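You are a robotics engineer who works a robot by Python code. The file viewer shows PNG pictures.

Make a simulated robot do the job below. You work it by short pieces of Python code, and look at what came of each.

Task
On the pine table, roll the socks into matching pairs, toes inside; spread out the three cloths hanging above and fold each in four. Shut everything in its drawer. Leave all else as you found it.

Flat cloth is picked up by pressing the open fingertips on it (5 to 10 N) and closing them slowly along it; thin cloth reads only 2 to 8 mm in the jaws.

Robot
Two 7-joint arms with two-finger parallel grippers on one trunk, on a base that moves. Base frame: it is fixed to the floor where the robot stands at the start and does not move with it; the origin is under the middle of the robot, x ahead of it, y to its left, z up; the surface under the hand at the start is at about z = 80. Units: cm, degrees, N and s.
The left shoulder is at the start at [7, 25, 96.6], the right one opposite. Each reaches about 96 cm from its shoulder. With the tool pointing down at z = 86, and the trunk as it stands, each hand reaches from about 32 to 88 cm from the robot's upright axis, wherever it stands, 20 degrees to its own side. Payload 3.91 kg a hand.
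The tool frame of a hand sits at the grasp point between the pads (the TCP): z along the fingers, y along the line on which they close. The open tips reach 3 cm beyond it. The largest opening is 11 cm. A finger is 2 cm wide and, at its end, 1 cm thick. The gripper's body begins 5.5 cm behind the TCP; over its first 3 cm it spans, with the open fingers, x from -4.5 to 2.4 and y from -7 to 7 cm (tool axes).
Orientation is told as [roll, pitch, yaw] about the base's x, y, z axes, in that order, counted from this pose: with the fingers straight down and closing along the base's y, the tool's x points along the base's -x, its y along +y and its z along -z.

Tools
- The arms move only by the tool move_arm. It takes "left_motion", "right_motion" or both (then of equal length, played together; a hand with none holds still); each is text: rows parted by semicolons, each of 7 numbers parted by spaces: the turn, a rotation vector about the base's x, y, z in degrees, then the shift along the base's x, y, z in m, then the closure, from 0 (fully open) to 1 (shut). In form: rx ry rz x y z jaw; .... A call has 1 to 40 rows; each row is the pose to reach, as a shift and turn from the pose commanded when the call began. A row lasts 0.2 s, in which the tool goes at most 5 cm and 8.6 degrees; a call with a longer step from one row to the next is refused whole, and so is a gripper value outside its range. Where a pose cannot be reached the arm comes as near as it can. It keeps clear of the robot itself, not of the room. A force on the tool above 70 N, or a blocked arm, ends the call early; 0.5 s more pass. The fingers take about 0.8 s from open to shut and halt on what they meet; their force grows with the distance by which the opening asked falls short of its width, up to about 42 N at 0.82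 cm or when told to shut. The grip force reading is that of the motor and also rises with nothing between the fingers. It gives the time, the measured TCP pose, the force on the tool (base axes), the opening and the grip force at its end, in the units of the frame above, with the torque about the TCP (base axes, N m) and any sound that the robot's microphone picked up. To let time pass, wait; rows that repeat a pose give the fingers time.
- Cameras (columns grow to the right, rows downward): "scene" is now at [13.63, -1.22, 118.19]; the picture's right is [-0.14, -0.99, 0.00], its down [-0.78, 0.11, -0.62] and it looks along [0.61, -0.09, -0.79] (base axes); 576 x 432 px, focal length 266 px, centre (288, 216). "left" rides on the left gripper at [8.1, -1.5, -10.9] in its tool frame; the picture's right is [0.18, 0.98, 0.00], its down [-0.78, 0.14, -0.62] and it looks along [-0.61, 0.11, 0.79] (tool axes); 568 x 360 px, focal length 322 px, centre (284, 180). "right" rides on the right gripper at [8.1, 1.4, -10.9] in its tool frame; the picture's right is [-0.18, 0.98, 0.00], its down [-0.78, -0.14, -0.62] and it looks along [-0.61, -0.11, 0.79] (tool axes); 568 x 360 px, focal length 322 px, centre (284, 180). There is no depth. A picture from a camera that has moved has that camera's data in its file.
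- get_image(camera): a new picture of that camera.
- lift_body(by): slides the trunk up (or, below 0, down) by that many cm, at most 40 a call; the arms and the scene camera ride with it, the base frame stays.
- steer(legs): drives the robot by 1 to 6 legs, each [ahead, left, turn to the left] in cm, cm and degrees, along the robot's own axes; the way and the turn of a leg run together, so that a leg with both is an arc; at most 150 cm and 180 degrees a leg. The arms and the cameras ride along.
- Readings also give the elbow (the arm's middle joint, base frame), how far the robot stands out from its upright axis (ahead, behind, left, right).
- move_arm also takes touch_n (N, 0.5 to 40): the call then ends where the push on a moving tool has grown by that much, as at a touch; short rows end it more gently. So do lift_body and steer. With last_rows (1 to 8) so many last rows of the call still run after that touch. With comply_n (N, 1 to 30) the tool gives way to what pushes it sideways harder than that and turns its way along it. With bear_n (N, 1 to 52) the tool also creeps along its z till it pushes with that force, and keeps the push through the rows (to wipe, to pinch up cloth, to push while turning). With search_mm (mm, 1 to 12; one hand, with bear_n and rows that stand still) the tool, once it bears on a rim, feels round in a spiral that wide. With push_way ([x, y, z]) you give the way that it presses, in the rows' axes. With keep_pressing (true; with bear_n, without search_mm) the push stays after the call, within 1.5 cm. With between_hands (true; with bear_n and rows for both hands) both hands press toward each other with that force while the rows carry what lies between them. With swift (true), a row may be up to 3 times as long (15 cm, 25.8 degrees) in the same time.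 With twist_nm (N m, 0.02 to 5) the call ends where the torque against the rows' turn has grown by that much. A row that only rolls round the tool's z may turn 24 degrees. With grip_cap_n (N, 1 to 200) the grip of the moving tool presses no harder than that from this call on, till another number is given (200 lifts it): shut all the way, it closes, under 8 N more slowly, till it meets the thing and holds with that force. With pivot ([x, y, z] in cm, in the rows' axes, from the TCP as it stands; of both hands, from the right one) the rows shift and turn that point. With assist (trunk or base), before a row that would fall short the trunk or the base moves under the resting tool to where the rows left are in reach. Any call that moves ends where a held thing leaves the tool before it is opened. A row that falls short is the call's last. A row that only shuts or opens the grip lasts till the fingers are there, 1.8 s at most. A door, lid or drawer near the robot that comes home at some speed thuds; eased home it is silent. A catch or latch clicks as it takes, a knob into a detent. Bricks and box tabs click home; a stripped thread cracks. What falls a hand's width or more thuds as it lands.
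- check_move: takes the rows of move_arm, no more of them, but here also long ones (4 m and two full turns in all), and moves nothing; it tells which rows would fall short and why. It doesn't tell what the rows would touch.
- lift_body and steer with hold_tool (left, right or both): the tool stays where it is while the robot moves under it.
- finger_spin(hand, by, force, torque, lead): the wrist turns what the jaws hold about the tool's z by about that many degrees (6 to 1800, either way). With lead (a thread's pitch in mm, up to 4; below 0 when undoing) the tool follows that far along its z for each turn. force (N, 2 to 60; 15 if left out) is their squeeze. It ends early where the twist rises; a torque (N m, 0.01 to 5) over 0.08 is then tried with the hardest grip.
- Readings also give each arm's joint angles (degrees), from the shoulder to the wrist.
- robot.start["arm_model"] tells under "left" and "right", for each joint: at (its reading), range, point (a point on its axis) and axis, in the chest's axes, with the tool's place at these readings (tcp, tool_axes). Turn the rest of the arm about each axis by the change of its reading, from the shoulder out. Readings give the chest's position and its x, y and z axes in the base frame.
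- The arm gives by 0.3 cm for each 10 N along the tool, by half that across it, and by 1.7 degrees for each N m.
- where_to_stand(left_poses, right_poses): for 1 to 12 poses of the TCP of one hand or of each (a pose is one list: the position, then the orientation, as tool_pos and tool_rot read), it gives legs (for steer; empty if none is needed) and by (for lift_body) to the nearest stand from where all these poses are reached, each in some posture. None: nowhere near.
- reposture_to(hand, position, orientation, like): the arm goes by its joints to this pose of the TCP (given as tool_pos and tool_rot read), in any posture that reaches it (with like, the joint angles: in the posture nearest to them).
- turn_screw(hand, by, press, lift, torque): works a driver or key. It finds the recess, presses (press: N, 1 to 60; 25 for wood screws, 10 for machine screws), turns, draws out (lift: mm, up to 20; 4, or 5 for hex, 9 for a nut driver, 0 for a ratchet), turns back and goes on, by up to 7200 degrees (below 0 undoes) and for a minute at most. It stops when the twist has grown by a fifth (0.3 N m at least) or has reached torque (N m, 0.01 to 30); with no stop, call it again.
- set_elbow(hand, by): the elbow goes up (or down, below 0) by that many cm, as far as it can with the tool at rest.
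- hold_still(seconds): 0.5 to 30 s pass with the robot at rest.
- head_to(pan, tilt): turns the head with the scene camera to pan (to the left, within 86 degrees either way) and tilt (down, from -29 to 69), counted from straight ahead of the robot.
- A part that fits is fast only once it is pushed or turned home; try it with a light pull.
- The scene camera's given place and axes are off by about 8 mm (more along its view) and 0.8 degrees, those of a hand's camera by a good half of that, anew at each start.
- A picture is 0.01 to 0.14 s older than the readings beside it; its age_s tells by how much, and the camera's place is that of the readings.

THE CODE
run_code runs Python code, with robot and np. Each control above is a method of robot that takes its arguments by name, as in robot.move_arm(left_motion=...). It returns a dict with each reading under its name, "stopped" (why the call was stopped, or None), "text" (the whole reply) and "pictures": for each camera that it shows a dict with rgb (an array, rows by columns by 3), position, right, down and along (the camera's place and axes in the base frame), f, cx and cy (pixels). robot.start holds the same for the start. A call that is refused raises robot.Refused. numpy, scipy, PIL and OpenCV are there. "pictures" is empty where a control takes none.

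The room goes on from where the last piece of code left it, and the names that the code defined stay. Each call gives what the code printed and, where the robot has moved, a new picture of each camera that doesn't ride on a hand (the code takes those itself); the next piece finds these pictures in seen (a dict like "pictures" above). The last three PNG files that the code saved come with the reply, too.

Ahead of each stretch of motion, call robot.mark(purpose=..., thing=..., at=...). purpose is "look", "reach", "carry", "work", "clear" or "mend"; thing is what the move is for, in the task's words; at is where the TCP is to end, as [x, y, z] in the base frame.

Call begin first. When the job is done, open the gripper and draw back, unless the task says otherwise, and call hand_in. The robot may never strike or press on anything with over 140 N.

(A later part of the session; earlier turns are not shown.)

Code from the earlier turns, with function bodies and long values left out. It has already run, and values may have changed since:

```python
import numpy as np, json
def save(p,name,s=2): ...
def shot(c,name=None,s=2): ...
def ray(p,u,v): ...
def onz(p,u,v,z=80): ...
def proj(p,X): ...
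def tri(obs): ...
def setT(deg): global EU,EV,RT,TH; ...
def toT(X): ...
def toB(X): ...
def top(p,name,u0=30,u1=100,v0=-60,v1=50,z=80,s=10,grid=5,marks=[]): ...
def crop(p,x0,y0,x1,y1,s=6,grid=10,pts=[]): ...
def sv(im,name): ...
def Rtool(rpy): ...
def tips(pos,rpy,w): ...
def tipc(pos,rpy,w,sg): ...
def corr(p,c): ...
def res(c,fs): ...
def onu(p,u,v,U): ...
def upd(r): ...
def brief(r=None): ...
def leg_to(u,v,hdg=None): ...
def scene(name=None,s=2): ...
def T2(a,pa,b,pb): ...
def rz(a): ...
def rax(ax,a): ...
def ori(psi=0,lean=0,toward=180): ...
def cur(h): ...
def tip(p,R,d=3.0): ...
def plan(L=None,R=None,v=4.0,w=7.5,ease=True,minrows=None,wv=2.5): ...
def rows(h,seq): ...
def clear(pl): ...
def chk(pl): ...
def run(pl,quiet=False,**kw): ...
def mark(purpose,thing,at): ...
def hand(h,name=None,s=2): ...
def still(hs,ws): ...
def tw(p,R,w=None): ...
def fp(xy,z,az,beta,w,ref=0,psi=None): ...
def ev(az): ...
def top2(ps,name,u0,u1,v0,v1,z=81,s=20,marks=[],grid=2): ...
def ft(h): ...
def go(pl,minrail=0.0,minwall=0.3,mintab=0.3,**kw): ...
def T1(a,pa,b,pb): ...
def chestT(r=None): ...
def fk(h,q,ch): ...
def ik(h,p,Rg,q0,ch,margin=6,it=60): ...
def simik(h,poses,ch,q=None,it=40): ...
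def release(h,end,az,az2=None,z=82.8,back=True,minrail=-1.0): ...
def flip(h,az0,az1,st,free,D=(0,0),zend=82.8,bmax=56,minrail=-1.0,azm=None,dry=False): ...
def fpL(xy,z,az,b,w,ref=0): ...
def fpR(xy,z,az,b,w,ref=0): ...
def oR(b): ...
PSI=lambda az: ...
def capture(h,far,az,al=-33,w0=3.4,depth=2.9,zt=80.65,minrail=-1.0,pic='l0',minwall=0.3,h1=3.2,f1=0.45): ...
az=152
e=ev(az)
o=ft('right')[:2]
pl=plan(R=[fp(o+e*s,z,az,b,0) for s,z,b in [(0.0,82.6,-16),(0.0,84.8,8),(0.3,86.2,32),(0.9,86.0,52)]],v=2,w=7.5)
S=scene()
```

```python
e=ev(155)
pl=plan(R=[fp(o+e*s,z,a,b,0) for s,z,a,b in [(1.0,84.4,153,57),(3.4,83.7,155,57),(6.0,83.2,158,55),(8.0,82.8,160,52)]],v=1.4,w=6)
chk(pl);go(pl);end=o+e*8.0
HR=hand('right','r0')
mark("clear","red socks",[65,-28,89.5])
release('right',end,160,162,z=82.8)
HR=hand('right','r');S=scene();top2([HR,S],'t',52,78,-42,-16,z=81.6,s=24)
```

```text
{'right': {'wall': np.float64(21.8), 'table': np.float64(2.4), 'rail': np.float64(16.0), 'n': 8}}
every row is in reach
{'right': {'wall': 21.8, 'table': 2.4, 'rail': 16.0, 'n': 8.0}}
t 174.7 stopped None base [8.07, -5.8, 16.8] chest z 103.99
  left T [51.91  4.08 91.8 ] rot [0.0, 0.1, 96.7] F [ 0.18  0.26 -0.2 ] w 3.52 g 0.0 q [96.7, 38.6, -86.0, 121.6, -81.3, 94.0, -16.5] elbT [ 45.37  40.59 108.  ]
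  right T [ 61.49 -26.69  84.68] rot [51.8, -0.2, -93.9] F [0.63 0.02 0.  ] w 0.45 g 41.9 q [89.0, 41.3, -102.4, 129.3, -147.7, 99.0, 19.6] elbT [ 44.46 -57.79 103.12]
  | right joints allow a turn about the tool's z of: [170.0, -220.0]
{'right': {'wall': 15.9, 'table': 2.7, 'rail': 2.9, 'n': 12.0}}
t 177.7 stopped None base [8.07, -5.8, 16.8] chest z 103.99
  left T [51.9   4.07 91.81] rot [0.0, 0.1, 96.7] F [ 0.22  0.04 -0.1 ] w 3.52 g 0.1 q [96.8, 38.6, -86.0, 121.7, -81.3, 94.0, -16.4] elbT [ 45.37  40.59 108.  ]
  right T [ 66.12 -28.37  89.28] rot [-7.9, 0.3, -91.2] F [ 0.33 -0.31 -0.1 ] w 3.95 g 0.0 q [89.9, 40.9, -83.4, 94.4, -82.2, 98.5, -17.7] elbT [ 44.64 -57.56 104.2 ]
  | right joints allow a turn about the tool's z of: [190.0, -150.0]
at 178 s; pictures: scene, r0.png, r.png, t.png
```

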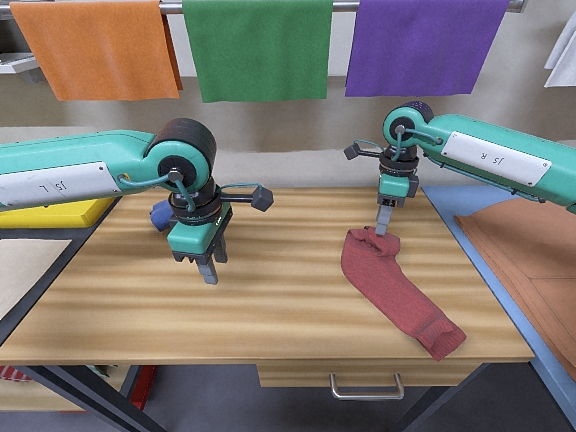

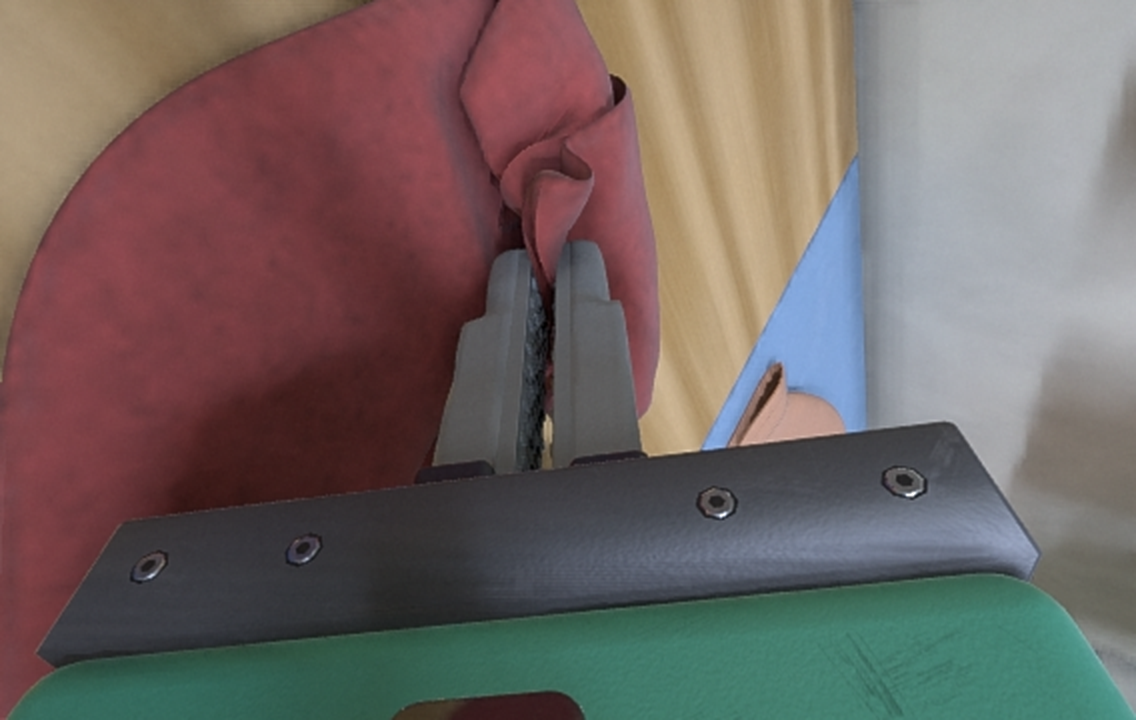

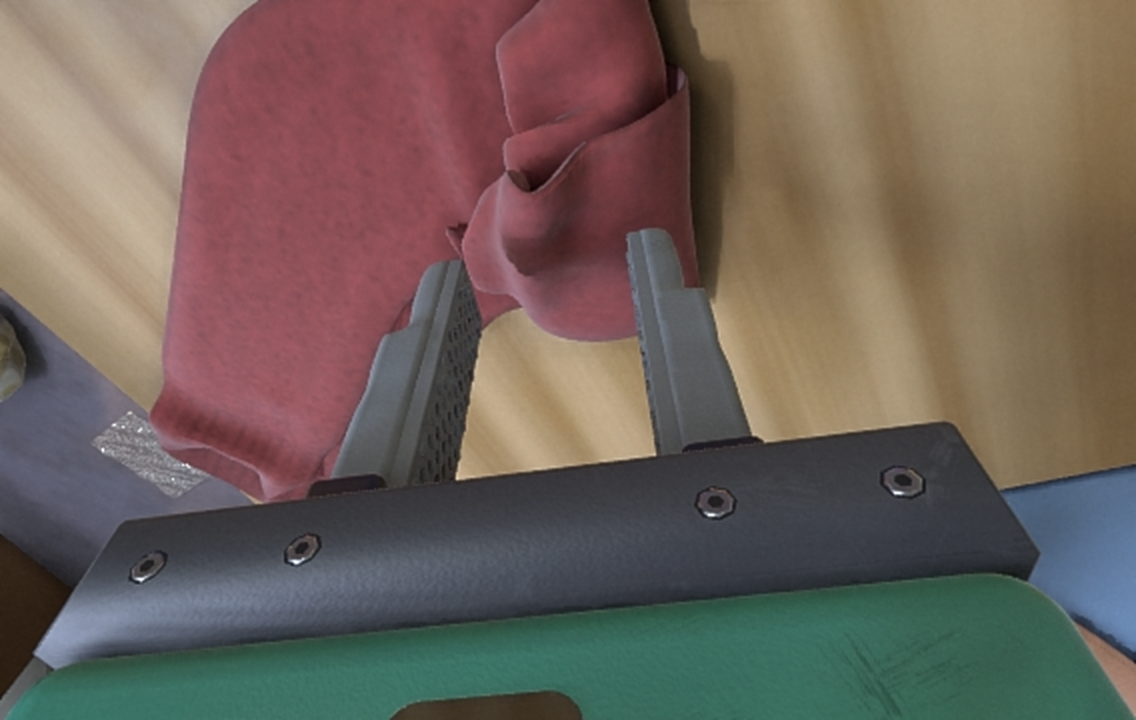

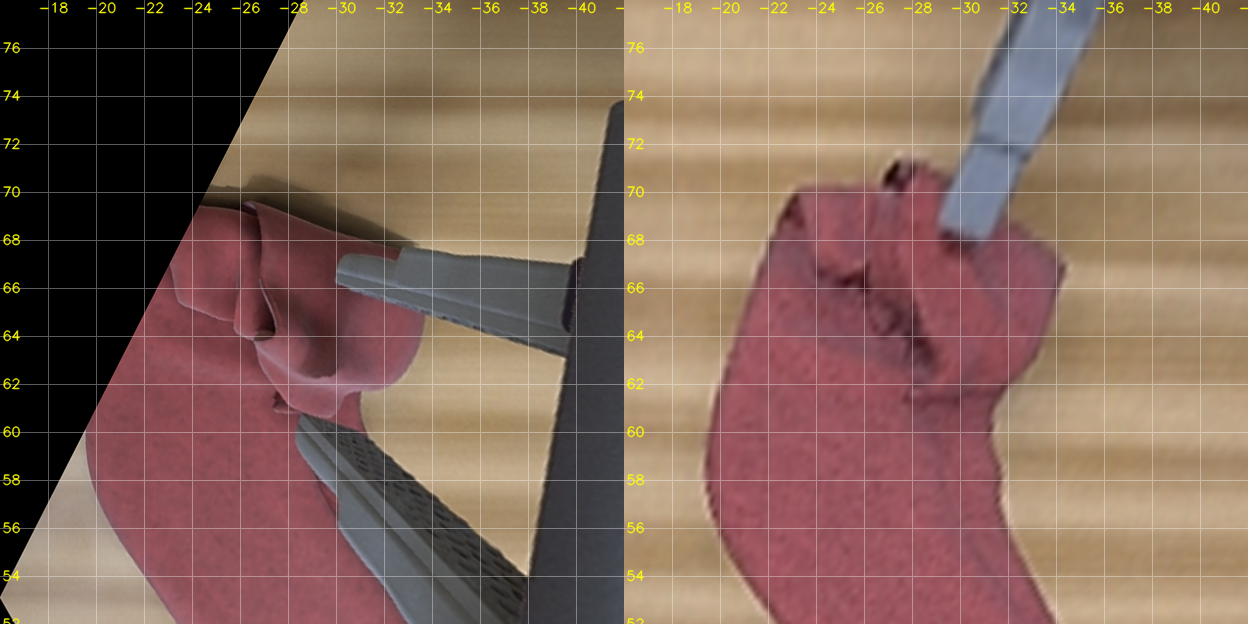

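```python
mark("reach","red roll",[68,-28.5,83.6])
HR=capture('right',[70.3,-29.1],163,al=-35,w0=4.8,depth=4.2,zt=80.95,pic='r0',h1=3.4,f1=0.3)
print(ft('right'))
mark("work","roll the red socks",[58.5,-26.5,85])
end=flip('right',163,186,10.0,4.4,D=(4,0.6),zend=83.1,azm=175)
HR=hand('right','r');S=scene('s')
```

```text
{'right': {'wall': 4.5, 'table': 4.1, 'rail': 0.5, 'n': 14.0}}
t 180.9 stopped None base [8.07, -5.8, 16.8] chest z 103.91
  left T [51.88  4.09 91.81] rot [0.0, 0.1, 96.7] F [ 0.   0.  -0.3] w 3.52 g 0.0 q [96.9, 38.6, -85.9, 121.6, -81.2, 94.1, -16.5] elbT [ 45.39  40.58 107.89]
  right T [ 68.09 -28.37  83.82] rot [-35.0, 0.2, -90.1] F [ 0.65 -0.61  7.5 ] w 0.75 g 35.7 q [87.9, 32.6, -93.0, 70.6, -61.2, 105.1, -32.4] elbT [ 47.84 -52.78 102.6 ]
  | right joints allow a turn about the tool's z of: [220.0, -140.0]
[ 66.44 -27.87  81.36]
every row is in reach
{'right': {'wall': 7.6, 'table': 2.8, 'rail': 1.9, 'n': 18.0}}
t 184.9 stopped None base [8.07, -5.8, 16.8] chest z 104.14
  left T [51.92  4.06 91.79] rot [0.0, 0.1, 96.7] F [ 0.29 -0.09  0.1 ] w 3.52 g 0.1 q [96.6, 38.6, -86.1, 121.6, -81.5, 93.9, -16.5] elbT [ 45.36  40.57 108.01]
  right T [ 58.14 -26.67  84.66] rot [52.1, 0.1, -67.7] F [0.63 0.02 0.2 ] w 0.7 g 33.0 q [92.1, 53.8, -108.3, 138.6, -155.5, 75.1, 3.6] elbT [ 38.32 -64.   104.52]
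  | right joints allow a turn about the tool's z of: [210.0, -200.0]
at 185 s; pictures: scene, r0.png, r.png, s.png
```

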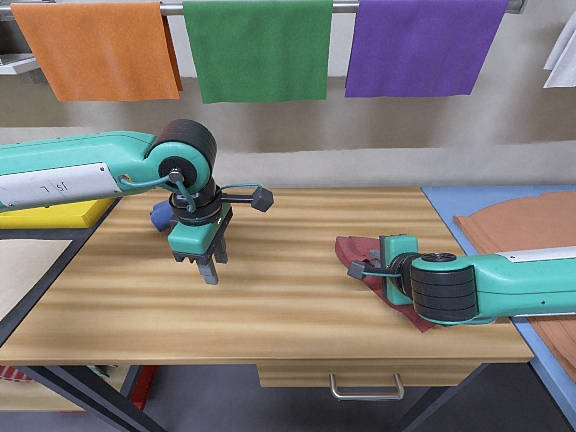

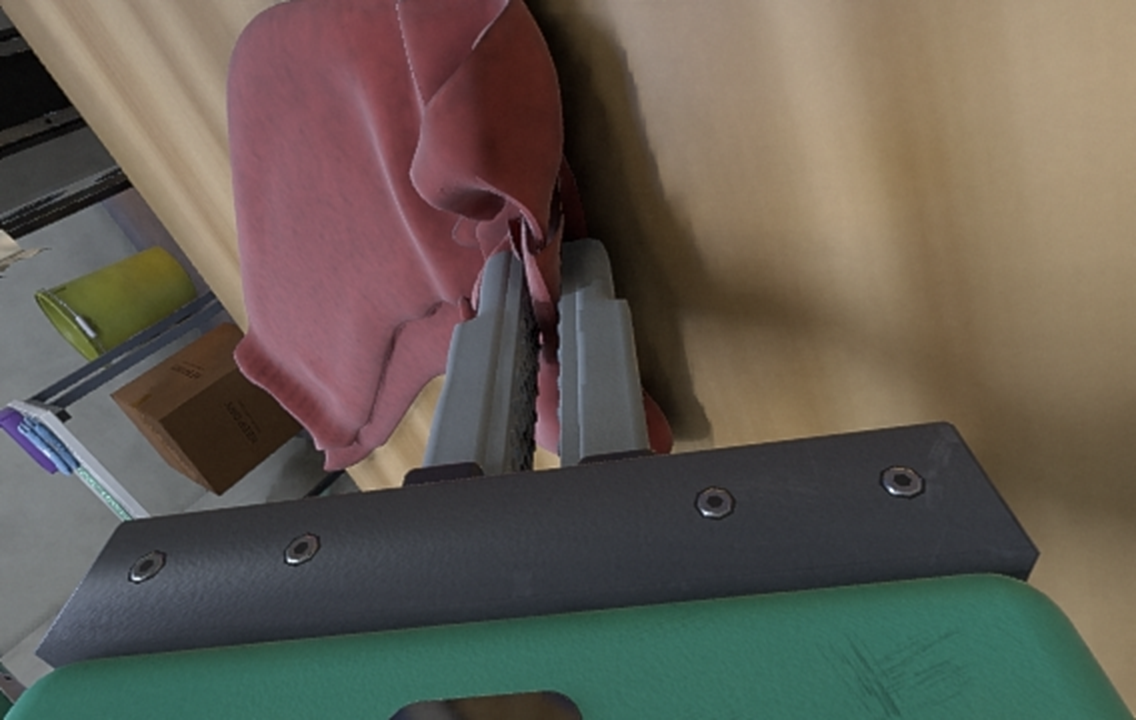

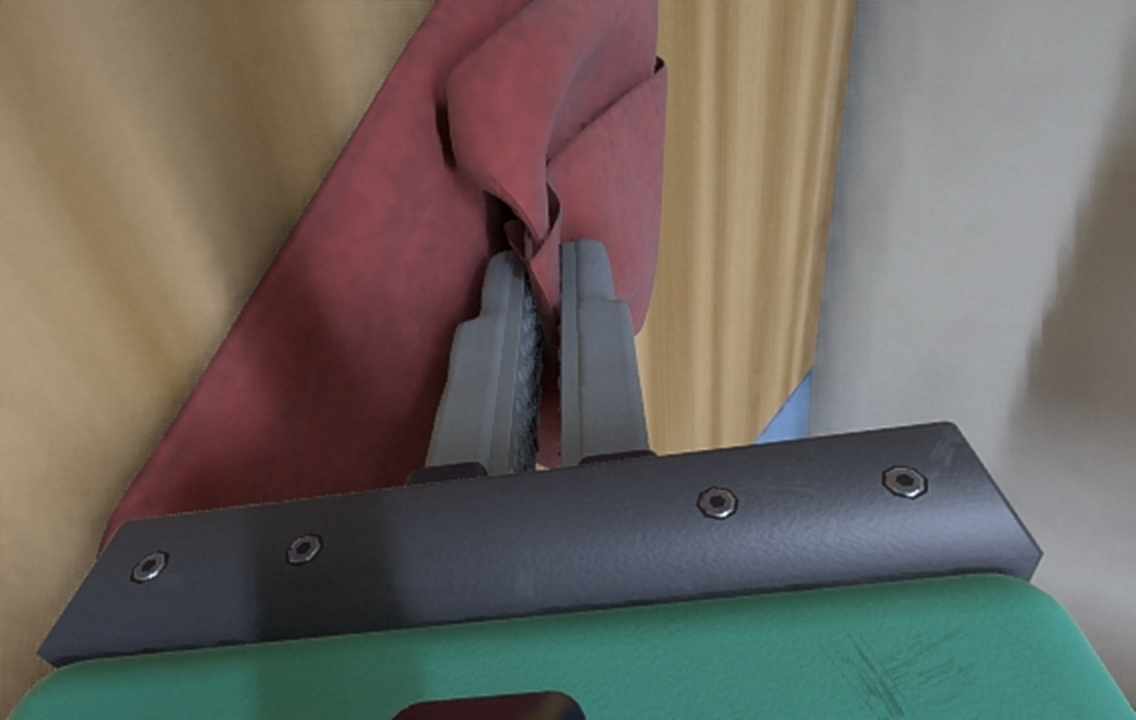

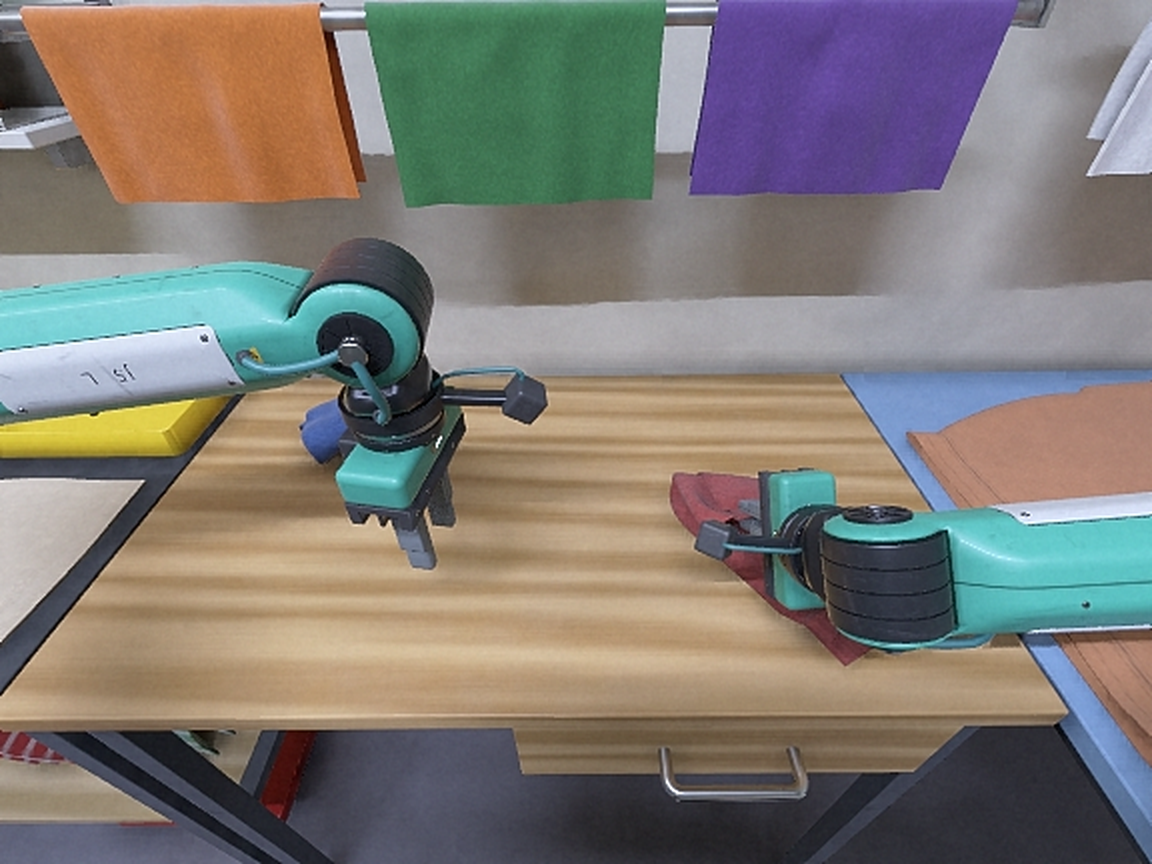

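```python
mark("clear","red socks",[62,-26,89.8])
release('right',end,186,188,z=83.1)
HR=hand('right','r');S=scene();top2([HR,S],'t',44,72,-41,-15,z=81.8,s=24)
im=crop(S,325,215,475,345,6);sv((255*(im/255.)**0.8).astype('uint8'),'b')
```

```text
{'right': {'wall': 18.8, 'table': 2.8, 'rail': 5.7, 'n': 12.0}}
t 187.8 stopped None base [8.07, -5.8, 16.8] chest z 104.04
  left T [51.9   4.08 91.8 ] rot [0.0, 0.1, 96.7] F [0.54 0.05 0.1 ] w 3.52 g 0.1 q [96.7, 38.6, -86.0, 121.7, -81.4, 94.0, -16.4] elbT [ 45.36  40.57 108.01]
  right T [ 63.01 -25.98  89.64] rot [-8.1, 0.5, -65.2] F [ 0.18  0.26 -0.1 ] w 3.9 g 0.0 q [103.0, 39.0, -100.7, 99.5, -74.1, 90.6, -39.0] elbT [ 44.64 -56.52 111.01]
  | right joints allow a turn about the tool's z of: [230.0, -130.0]
at 188 s; pictures: scene, r.png, t.png, b.png
```

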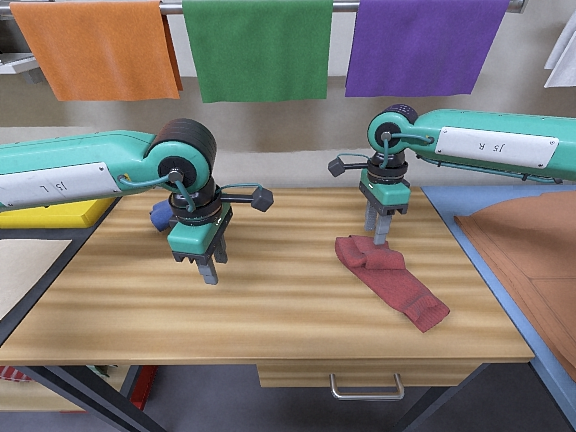

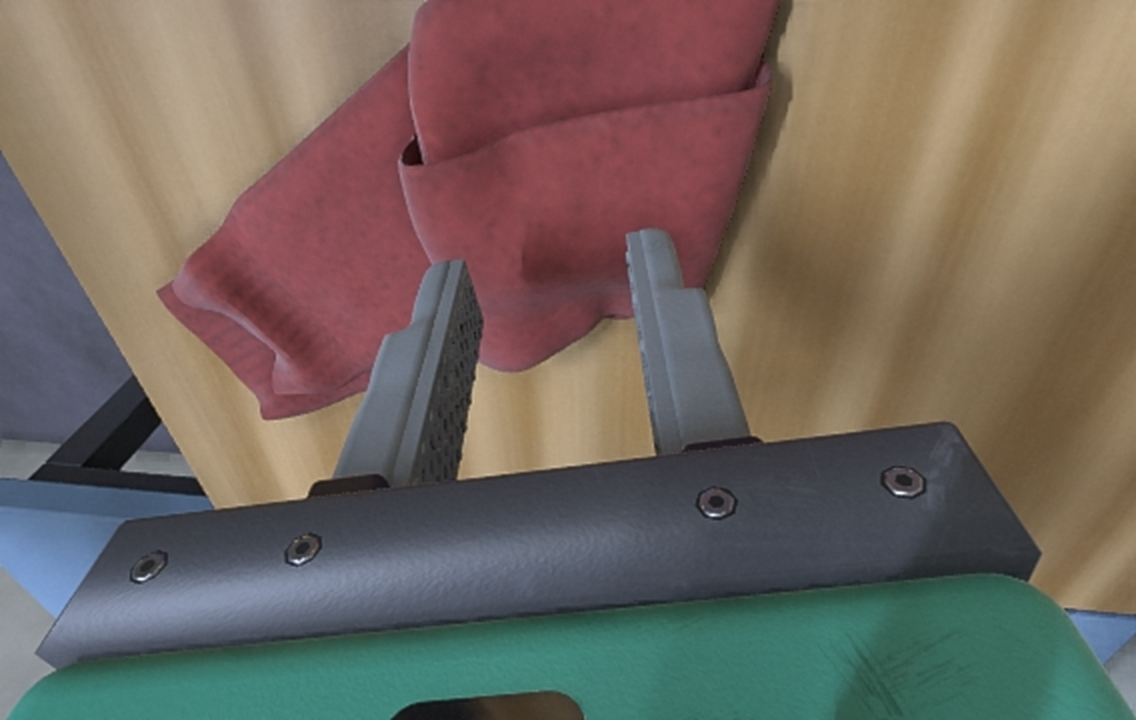

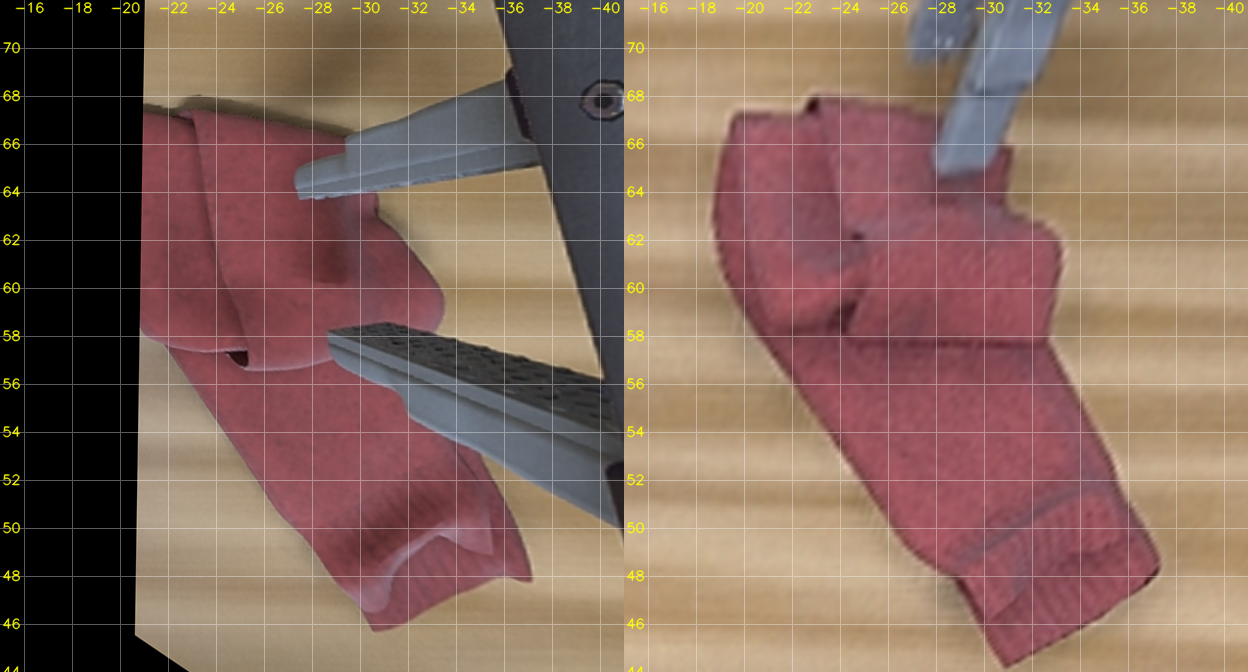

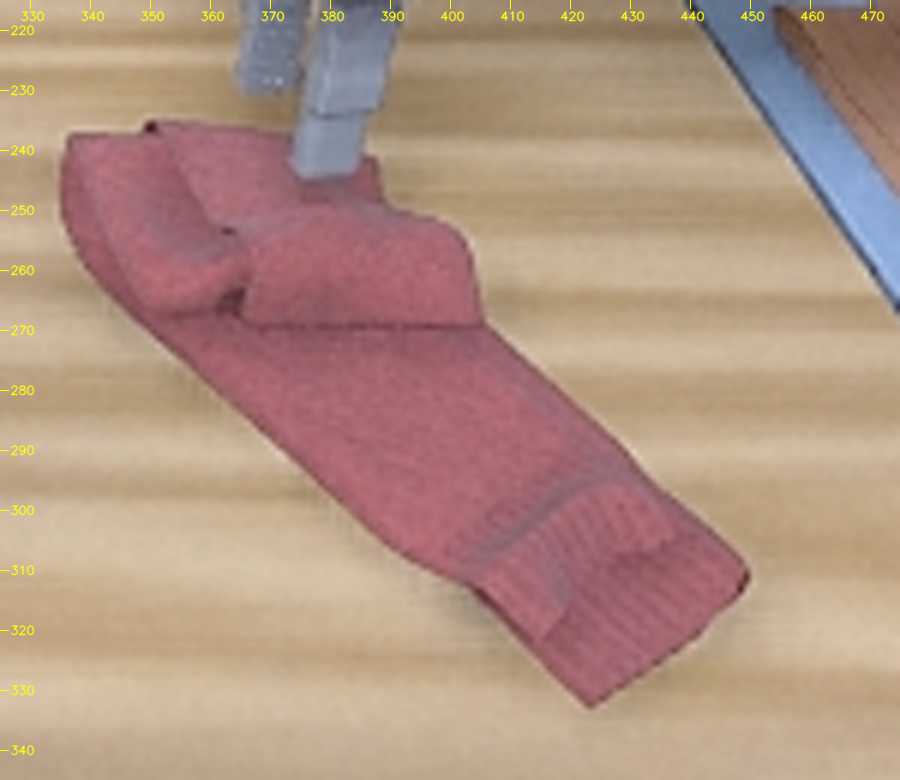

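```python
mark("reach","red roll",[62,-26.7,84])
HR=capture('right',[64.3,-26.7],180,al=-33,w0=5.0,depth=4.0,zt=81.55,pic='r0',h1=3.0,f1=0.45)
o=ft('right');print(o)
mark("work","roll the red socks",[60.5,-25.7,85])
D=np.array([62.8,-24.8])-o[:2]-ev(195)*7.5
end=flip('right',180,200,7.5,3.4,D=D,zend=83.3,azm=195)
HR=hand('right','r');S=scene('s')
```

```text
{'right': {'wall': 10.8, 'table': 5.0, 'rail': 3.1, 'n': 13.0}}
t 190.7 stopped None base [8.07, -5.8, 16.8] chest z 104.05
  left T [51.91  4.1  91.8 ] rot [0.0, 0.1, 96.7] F [0.47 0.17 0.  ] w 3.52 g 0.0 q [96.7, 38.6, -86.0, 121.7, -81.4, 94.0, -16.4] elbT [ 45.36  40.57 108.01]
  right T [ 62.11 -26.73  84.4 ] rot [-33.0, -0.4, -73.4] F [1.32 0.23 3.6 ] w 0.42 g 32.3 q [94.8, 33.9, -102.6, 85.3, -60.1, 101.8, -38.8] elbT [ 47.3  -53.56 106.51]
  | right joints allow a turn about the tool's z of: [230.0, -130.0]
[ 60.48 -26.74  81.88]
every row is in reach
{'right': {'wall': 13.5, 'table': 2.8, 'rail': 4.8, 'n': 17.0}}
t 194.6 stopped None base [8.07, -5.8, 16.8] chest z 103.89
  left T [51.92  4.06 91.8 ] rot [0.0, 0.1, 96.7] F [0.63 0.02 0.  ] w 3.52 g 0.1 q [96.8, 38.6, -85.9, 121.5, -81.2, 94.1, -16.6] elbT [ 45.38  40.58 107.91]
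  right T [ 60.53 -25.67  84.93] rot [52.2, 0.1, -53.0] F [0.66 0.11 0.3 ] w 0.4 g 31.2 q [95.3, 57.3, -109.8, 134.1, -152.0, 56.1, -10.1] elbT [ 36.23 -65.48 105.41]
  | right joints allow a turn about the tool's z of: [260.0, -190.0]
at 195 s; pictures: scene, r0.png, r.png, s.png
```

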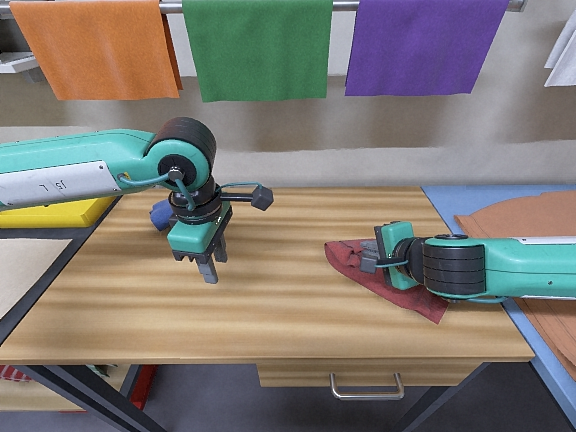

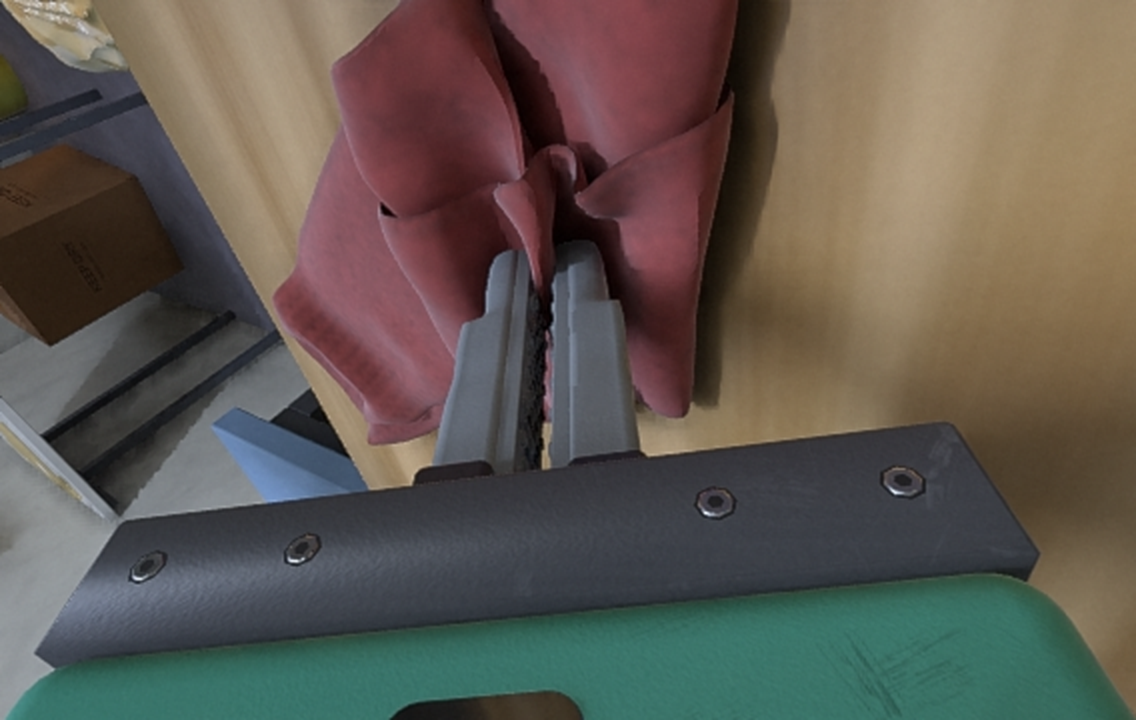

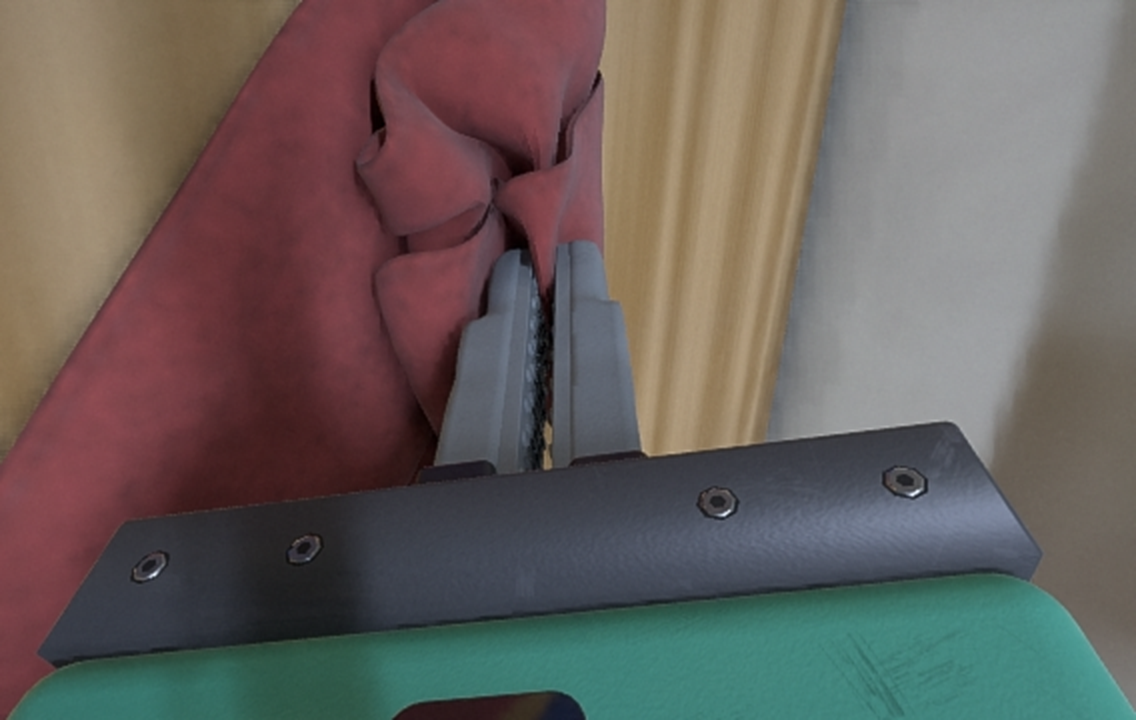

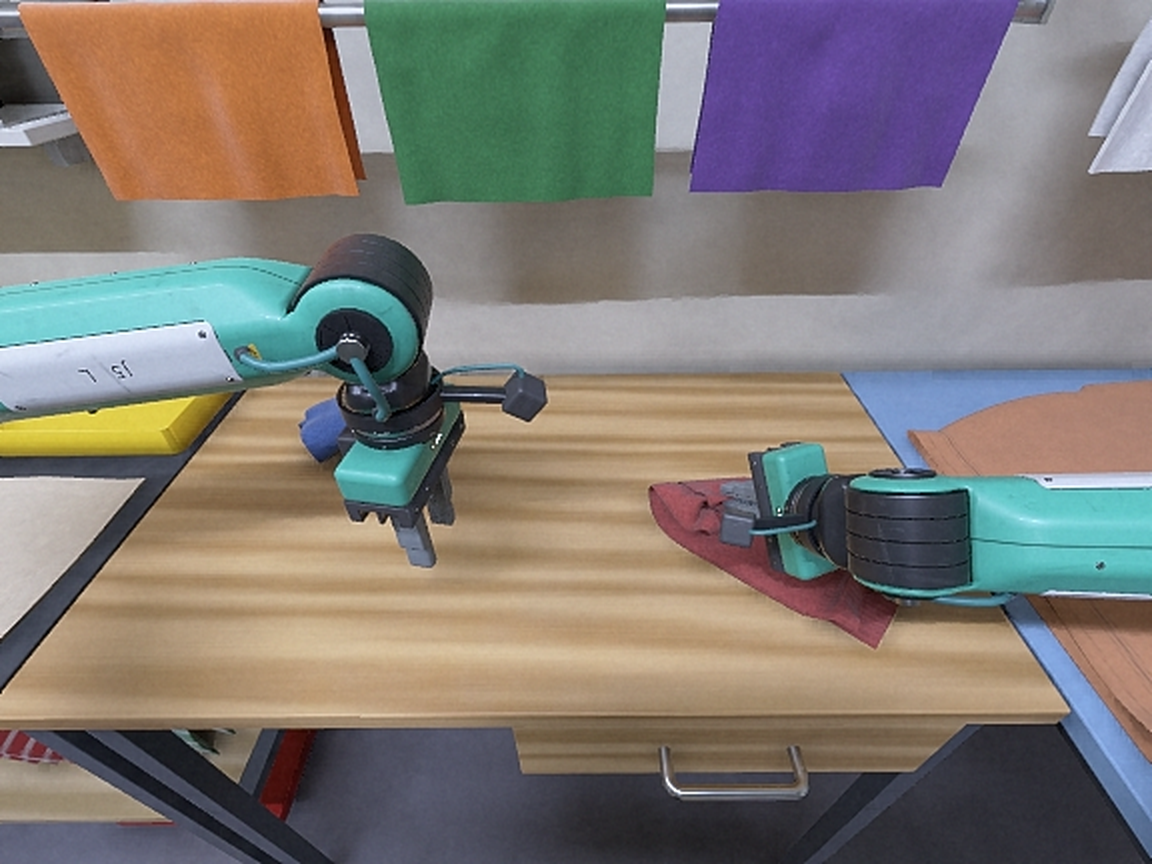

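```python
mark("clear","red socks",[62,-25,90])
release('right',end,200,200,z=83.5)
HR=hand('right','r');S=scene();top2([HR,S],'t',44,72,-41,-12,z=81.8,s=21)
im=crop(S,315,215,465,345,6);sv((255*(im/255.)**0.8).astype('uint8'),'b')
```

```text
{'right': {'wall': 16.1, 'table': 3.1, 'rail': 3.7, 'n': 12.0}}
t 197.5 stopped None base [8.07, -5.8, 16.8] chest z 104.01
  left T [51.9  4.1 91.8] rot [0.0, 0.1, 96.7] F [0.15 0.16 0.  ] w 3.52 g 0.2 q [96.8, 38.6, -86.0, 121.7, -81.4, 94.0, -16.4] elbT [ 45.37  40.56 107.99]
  right T [ 65.19 -23.85  90.03] rot [-8.4, -0.2, -53.2] F [0.53 0.36 0.1 ] w 3.9 g 0.1 q [108.5, 32.6, -108.6, 94.3, -70.2, 87.4, -52.6] elbT [ 46.19 -52.8  114.51]
  | right joints allow a turn about the tool's z of: [240.0, -120.0]
at 197 s; pictures: scene, r.png, t.png, b.png
```

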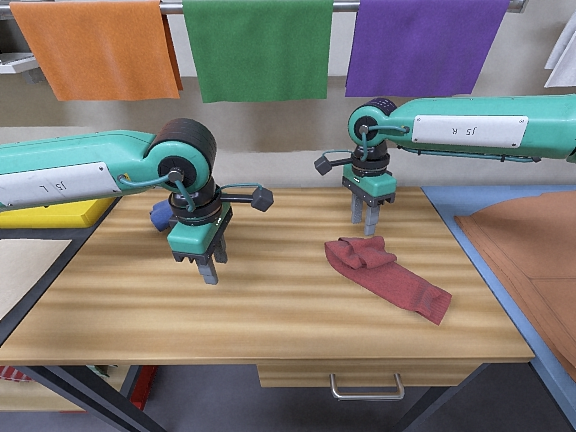

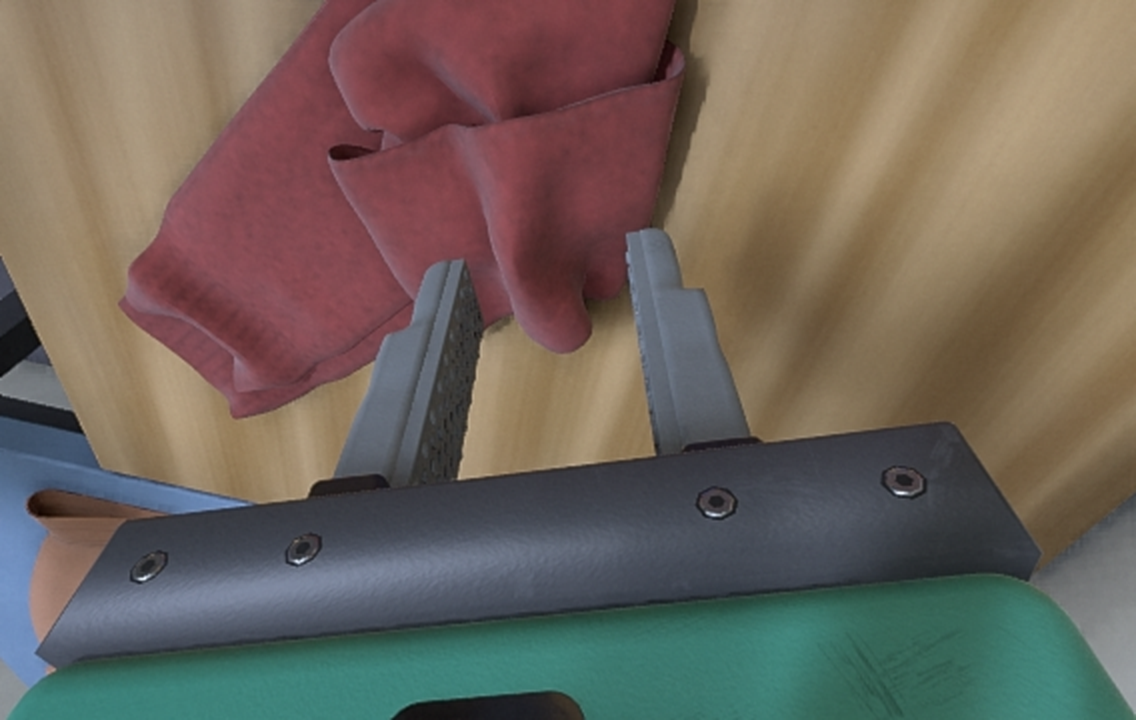

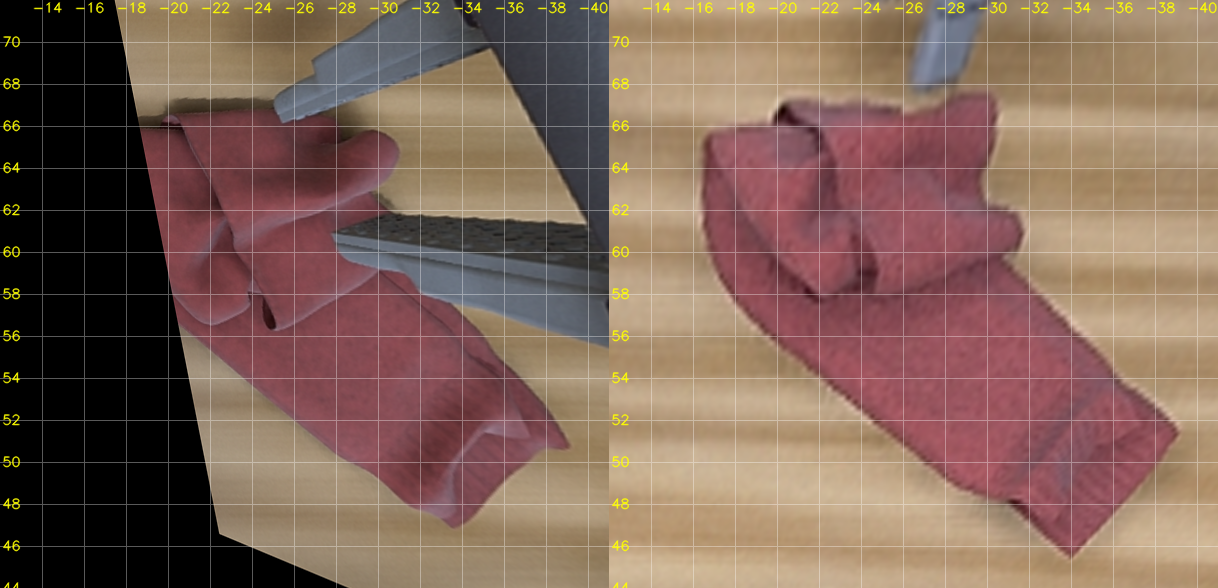

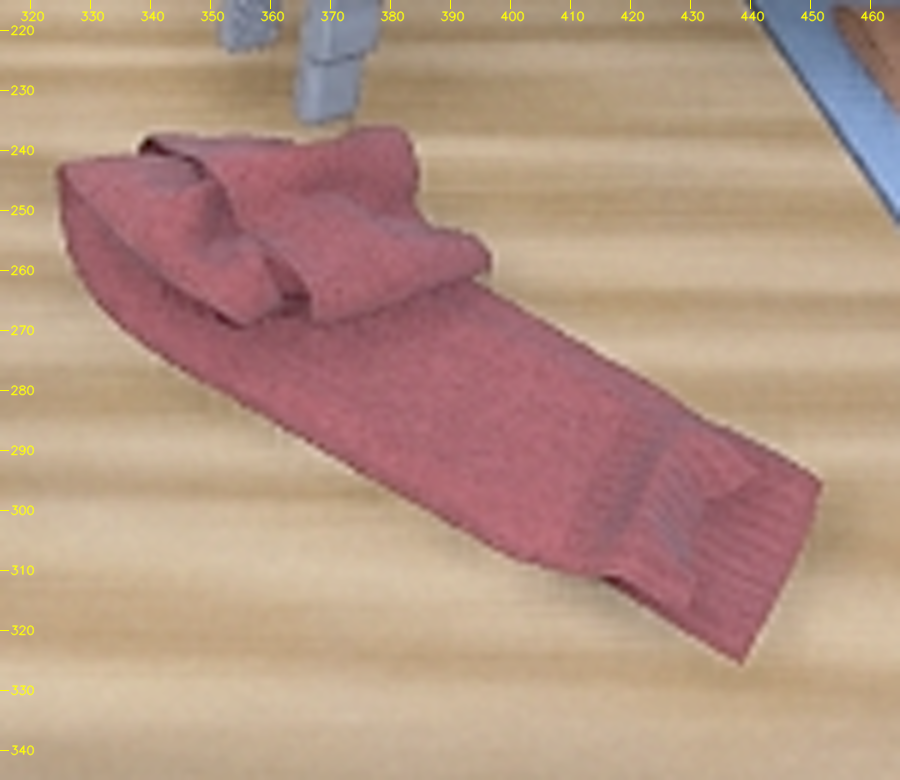

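```python
az=226;e=ev(az);c=np.array([52.5,-32.1]);w0=4.6
mark("mend","red socks",[*c,83.6])
pl=plan(R=[fp([57,-28.5],86,216,0,w0),fp(c,83.2,az,0,w0),fp(c,81.4,az,0,w0)],v=2.6);go(pl,quiet=True)
HR=hand('right','r0')
run({'right':[fp(c,z,az,0,w0) for z in (81.1,80.8,80.7,80.7)]},bear_n=7,quiet=True)
z=ft('right')[2];print(z)
run({'right':[fp(c+e*0.06*i,z,az,0,w) for i,w in enumerate((3.8,3.0,2.2,1.5,0.8,0,0))]},bear_n=7)
HR=hand('right','r')
```

```text
{'right': {'wall': 17.5, 'table': 9.9, 'rail': 5.3, 'n': 8.0}}
80.68007767703261
t 207.7 stopped None base [8.07, -5.8, 16.8] chest z 104.01
  left T [51.89  4.09 91.82] rot [0.0, 0.1, 96.7] F [-0.04  0.22  0.1 ] w 3.52 g 0.0 q [96.7, 38.6, -86.0, 121.5, -81.3, 94.0, -16.6] elbT [ 45.37  40.56 107.99]
  right T [ 52.31 -32.29  83.7 ] rot [0.5, 0.1, -26.9] F [2.8  2.71 8.4 ] w 0.8 g 8.1 q [106.6, 56.3, -111.5, 125.7, -87.2, 78.0, -69.0] elbT [ 36.02 -65.08 110.09]
  | right joints allow a turn about the tool's z of: [240.0, -100.0]
at 208 s; pictures: scene, r0.png, r.png
```

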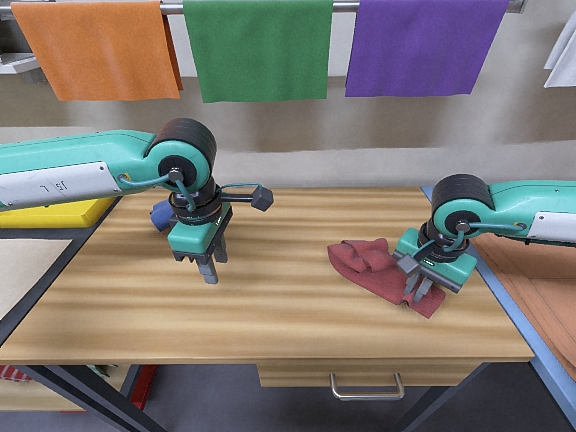

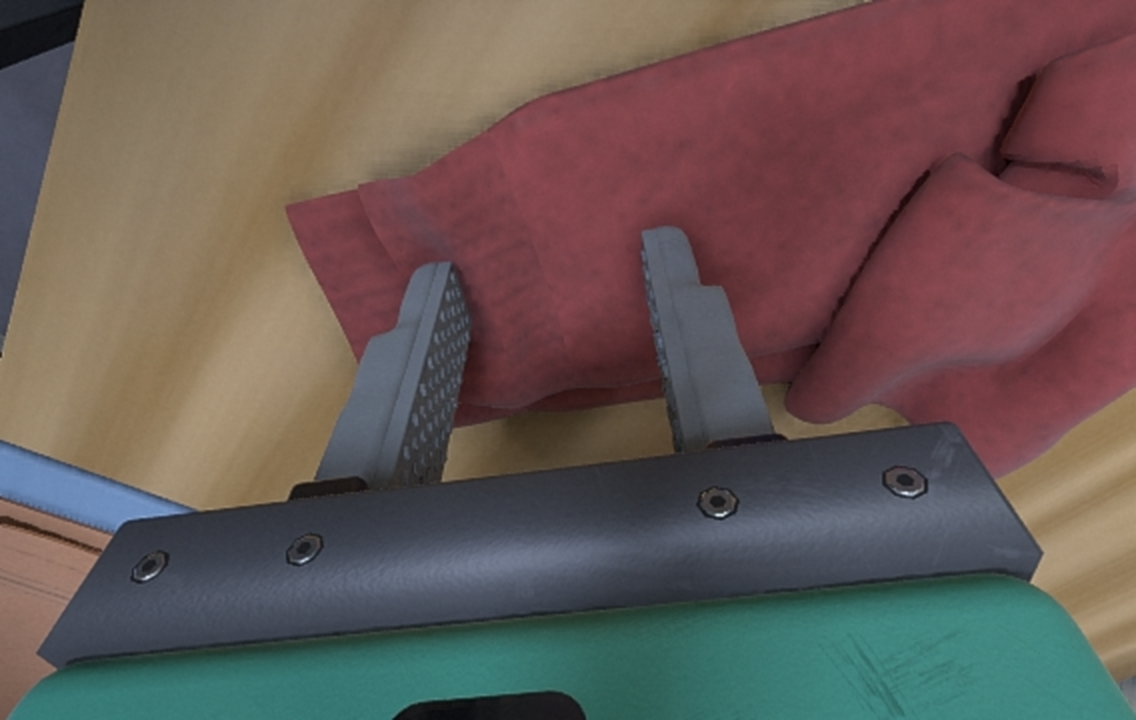

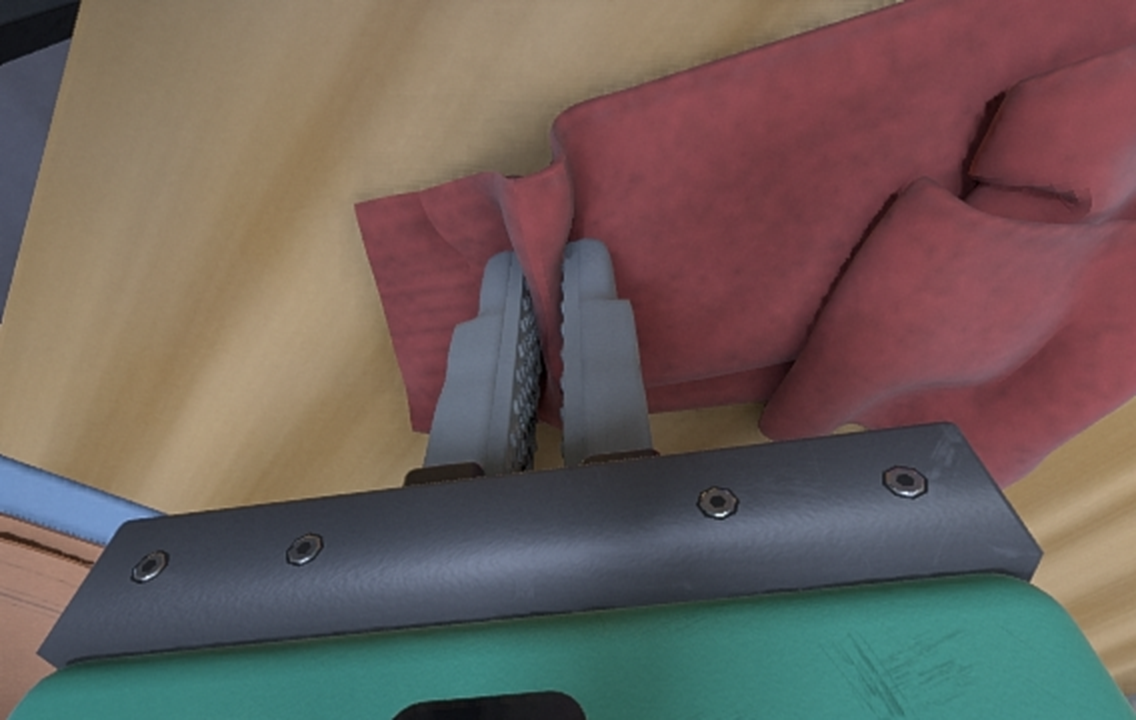

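```python
mark("mend","red socks",[63,-9,124.5])
pl=plan(R=[fp([52.8,-31.3],85,226,4,0),fp([55,-26.5],95,225,22,0),fp([60,-16],110,224,48,0),fp([65,-7],123,222,64,0)],v=4,w=7)
chk(pl);go(pl)
upd(robot.hold_still(seconds=1.0))
S=scene('s');HL=hand('left','l')
```

```text
{'right': {'wall': np.float64(25.9), 'table': np.float64(11.0), 'rail': np.float64(13.4), 'n': 14}}
every row is in reach
{'right': {'wall': 25.9, 'table': 11.0, 'rail': 13.4, 'n': 14.0}}
t 211.1 stopped None base [8.07, -5.8, 16.8] chest z 103.91
  left T [51.9   4.08 91.81] rot [0.0, 0.1, 96.7] F [0.31 0.33 0.2 ] w 3.52 g 0.1 q [96.8, 38.6, -85.9, 121.6, -81.2, 94.1, -16.5] elbT [ 45.37  40.56 107.99]
  right T [ 62.94  -8.88 123.97] rot [63.6, 0.4, -31.4] F [ 0.53  0.36 -0.6 ] w 0.75 g 4.8 q [125.0, 36.2, -86.3, 108.6, -95.9, 52.1, -44.0] elbT [ 40.44 -54.83 123.21]
  | right joints allow a turn about the tool's z of: [220.0, -120.0]
at 213 s; pictures: scene, s.png, l.png
```

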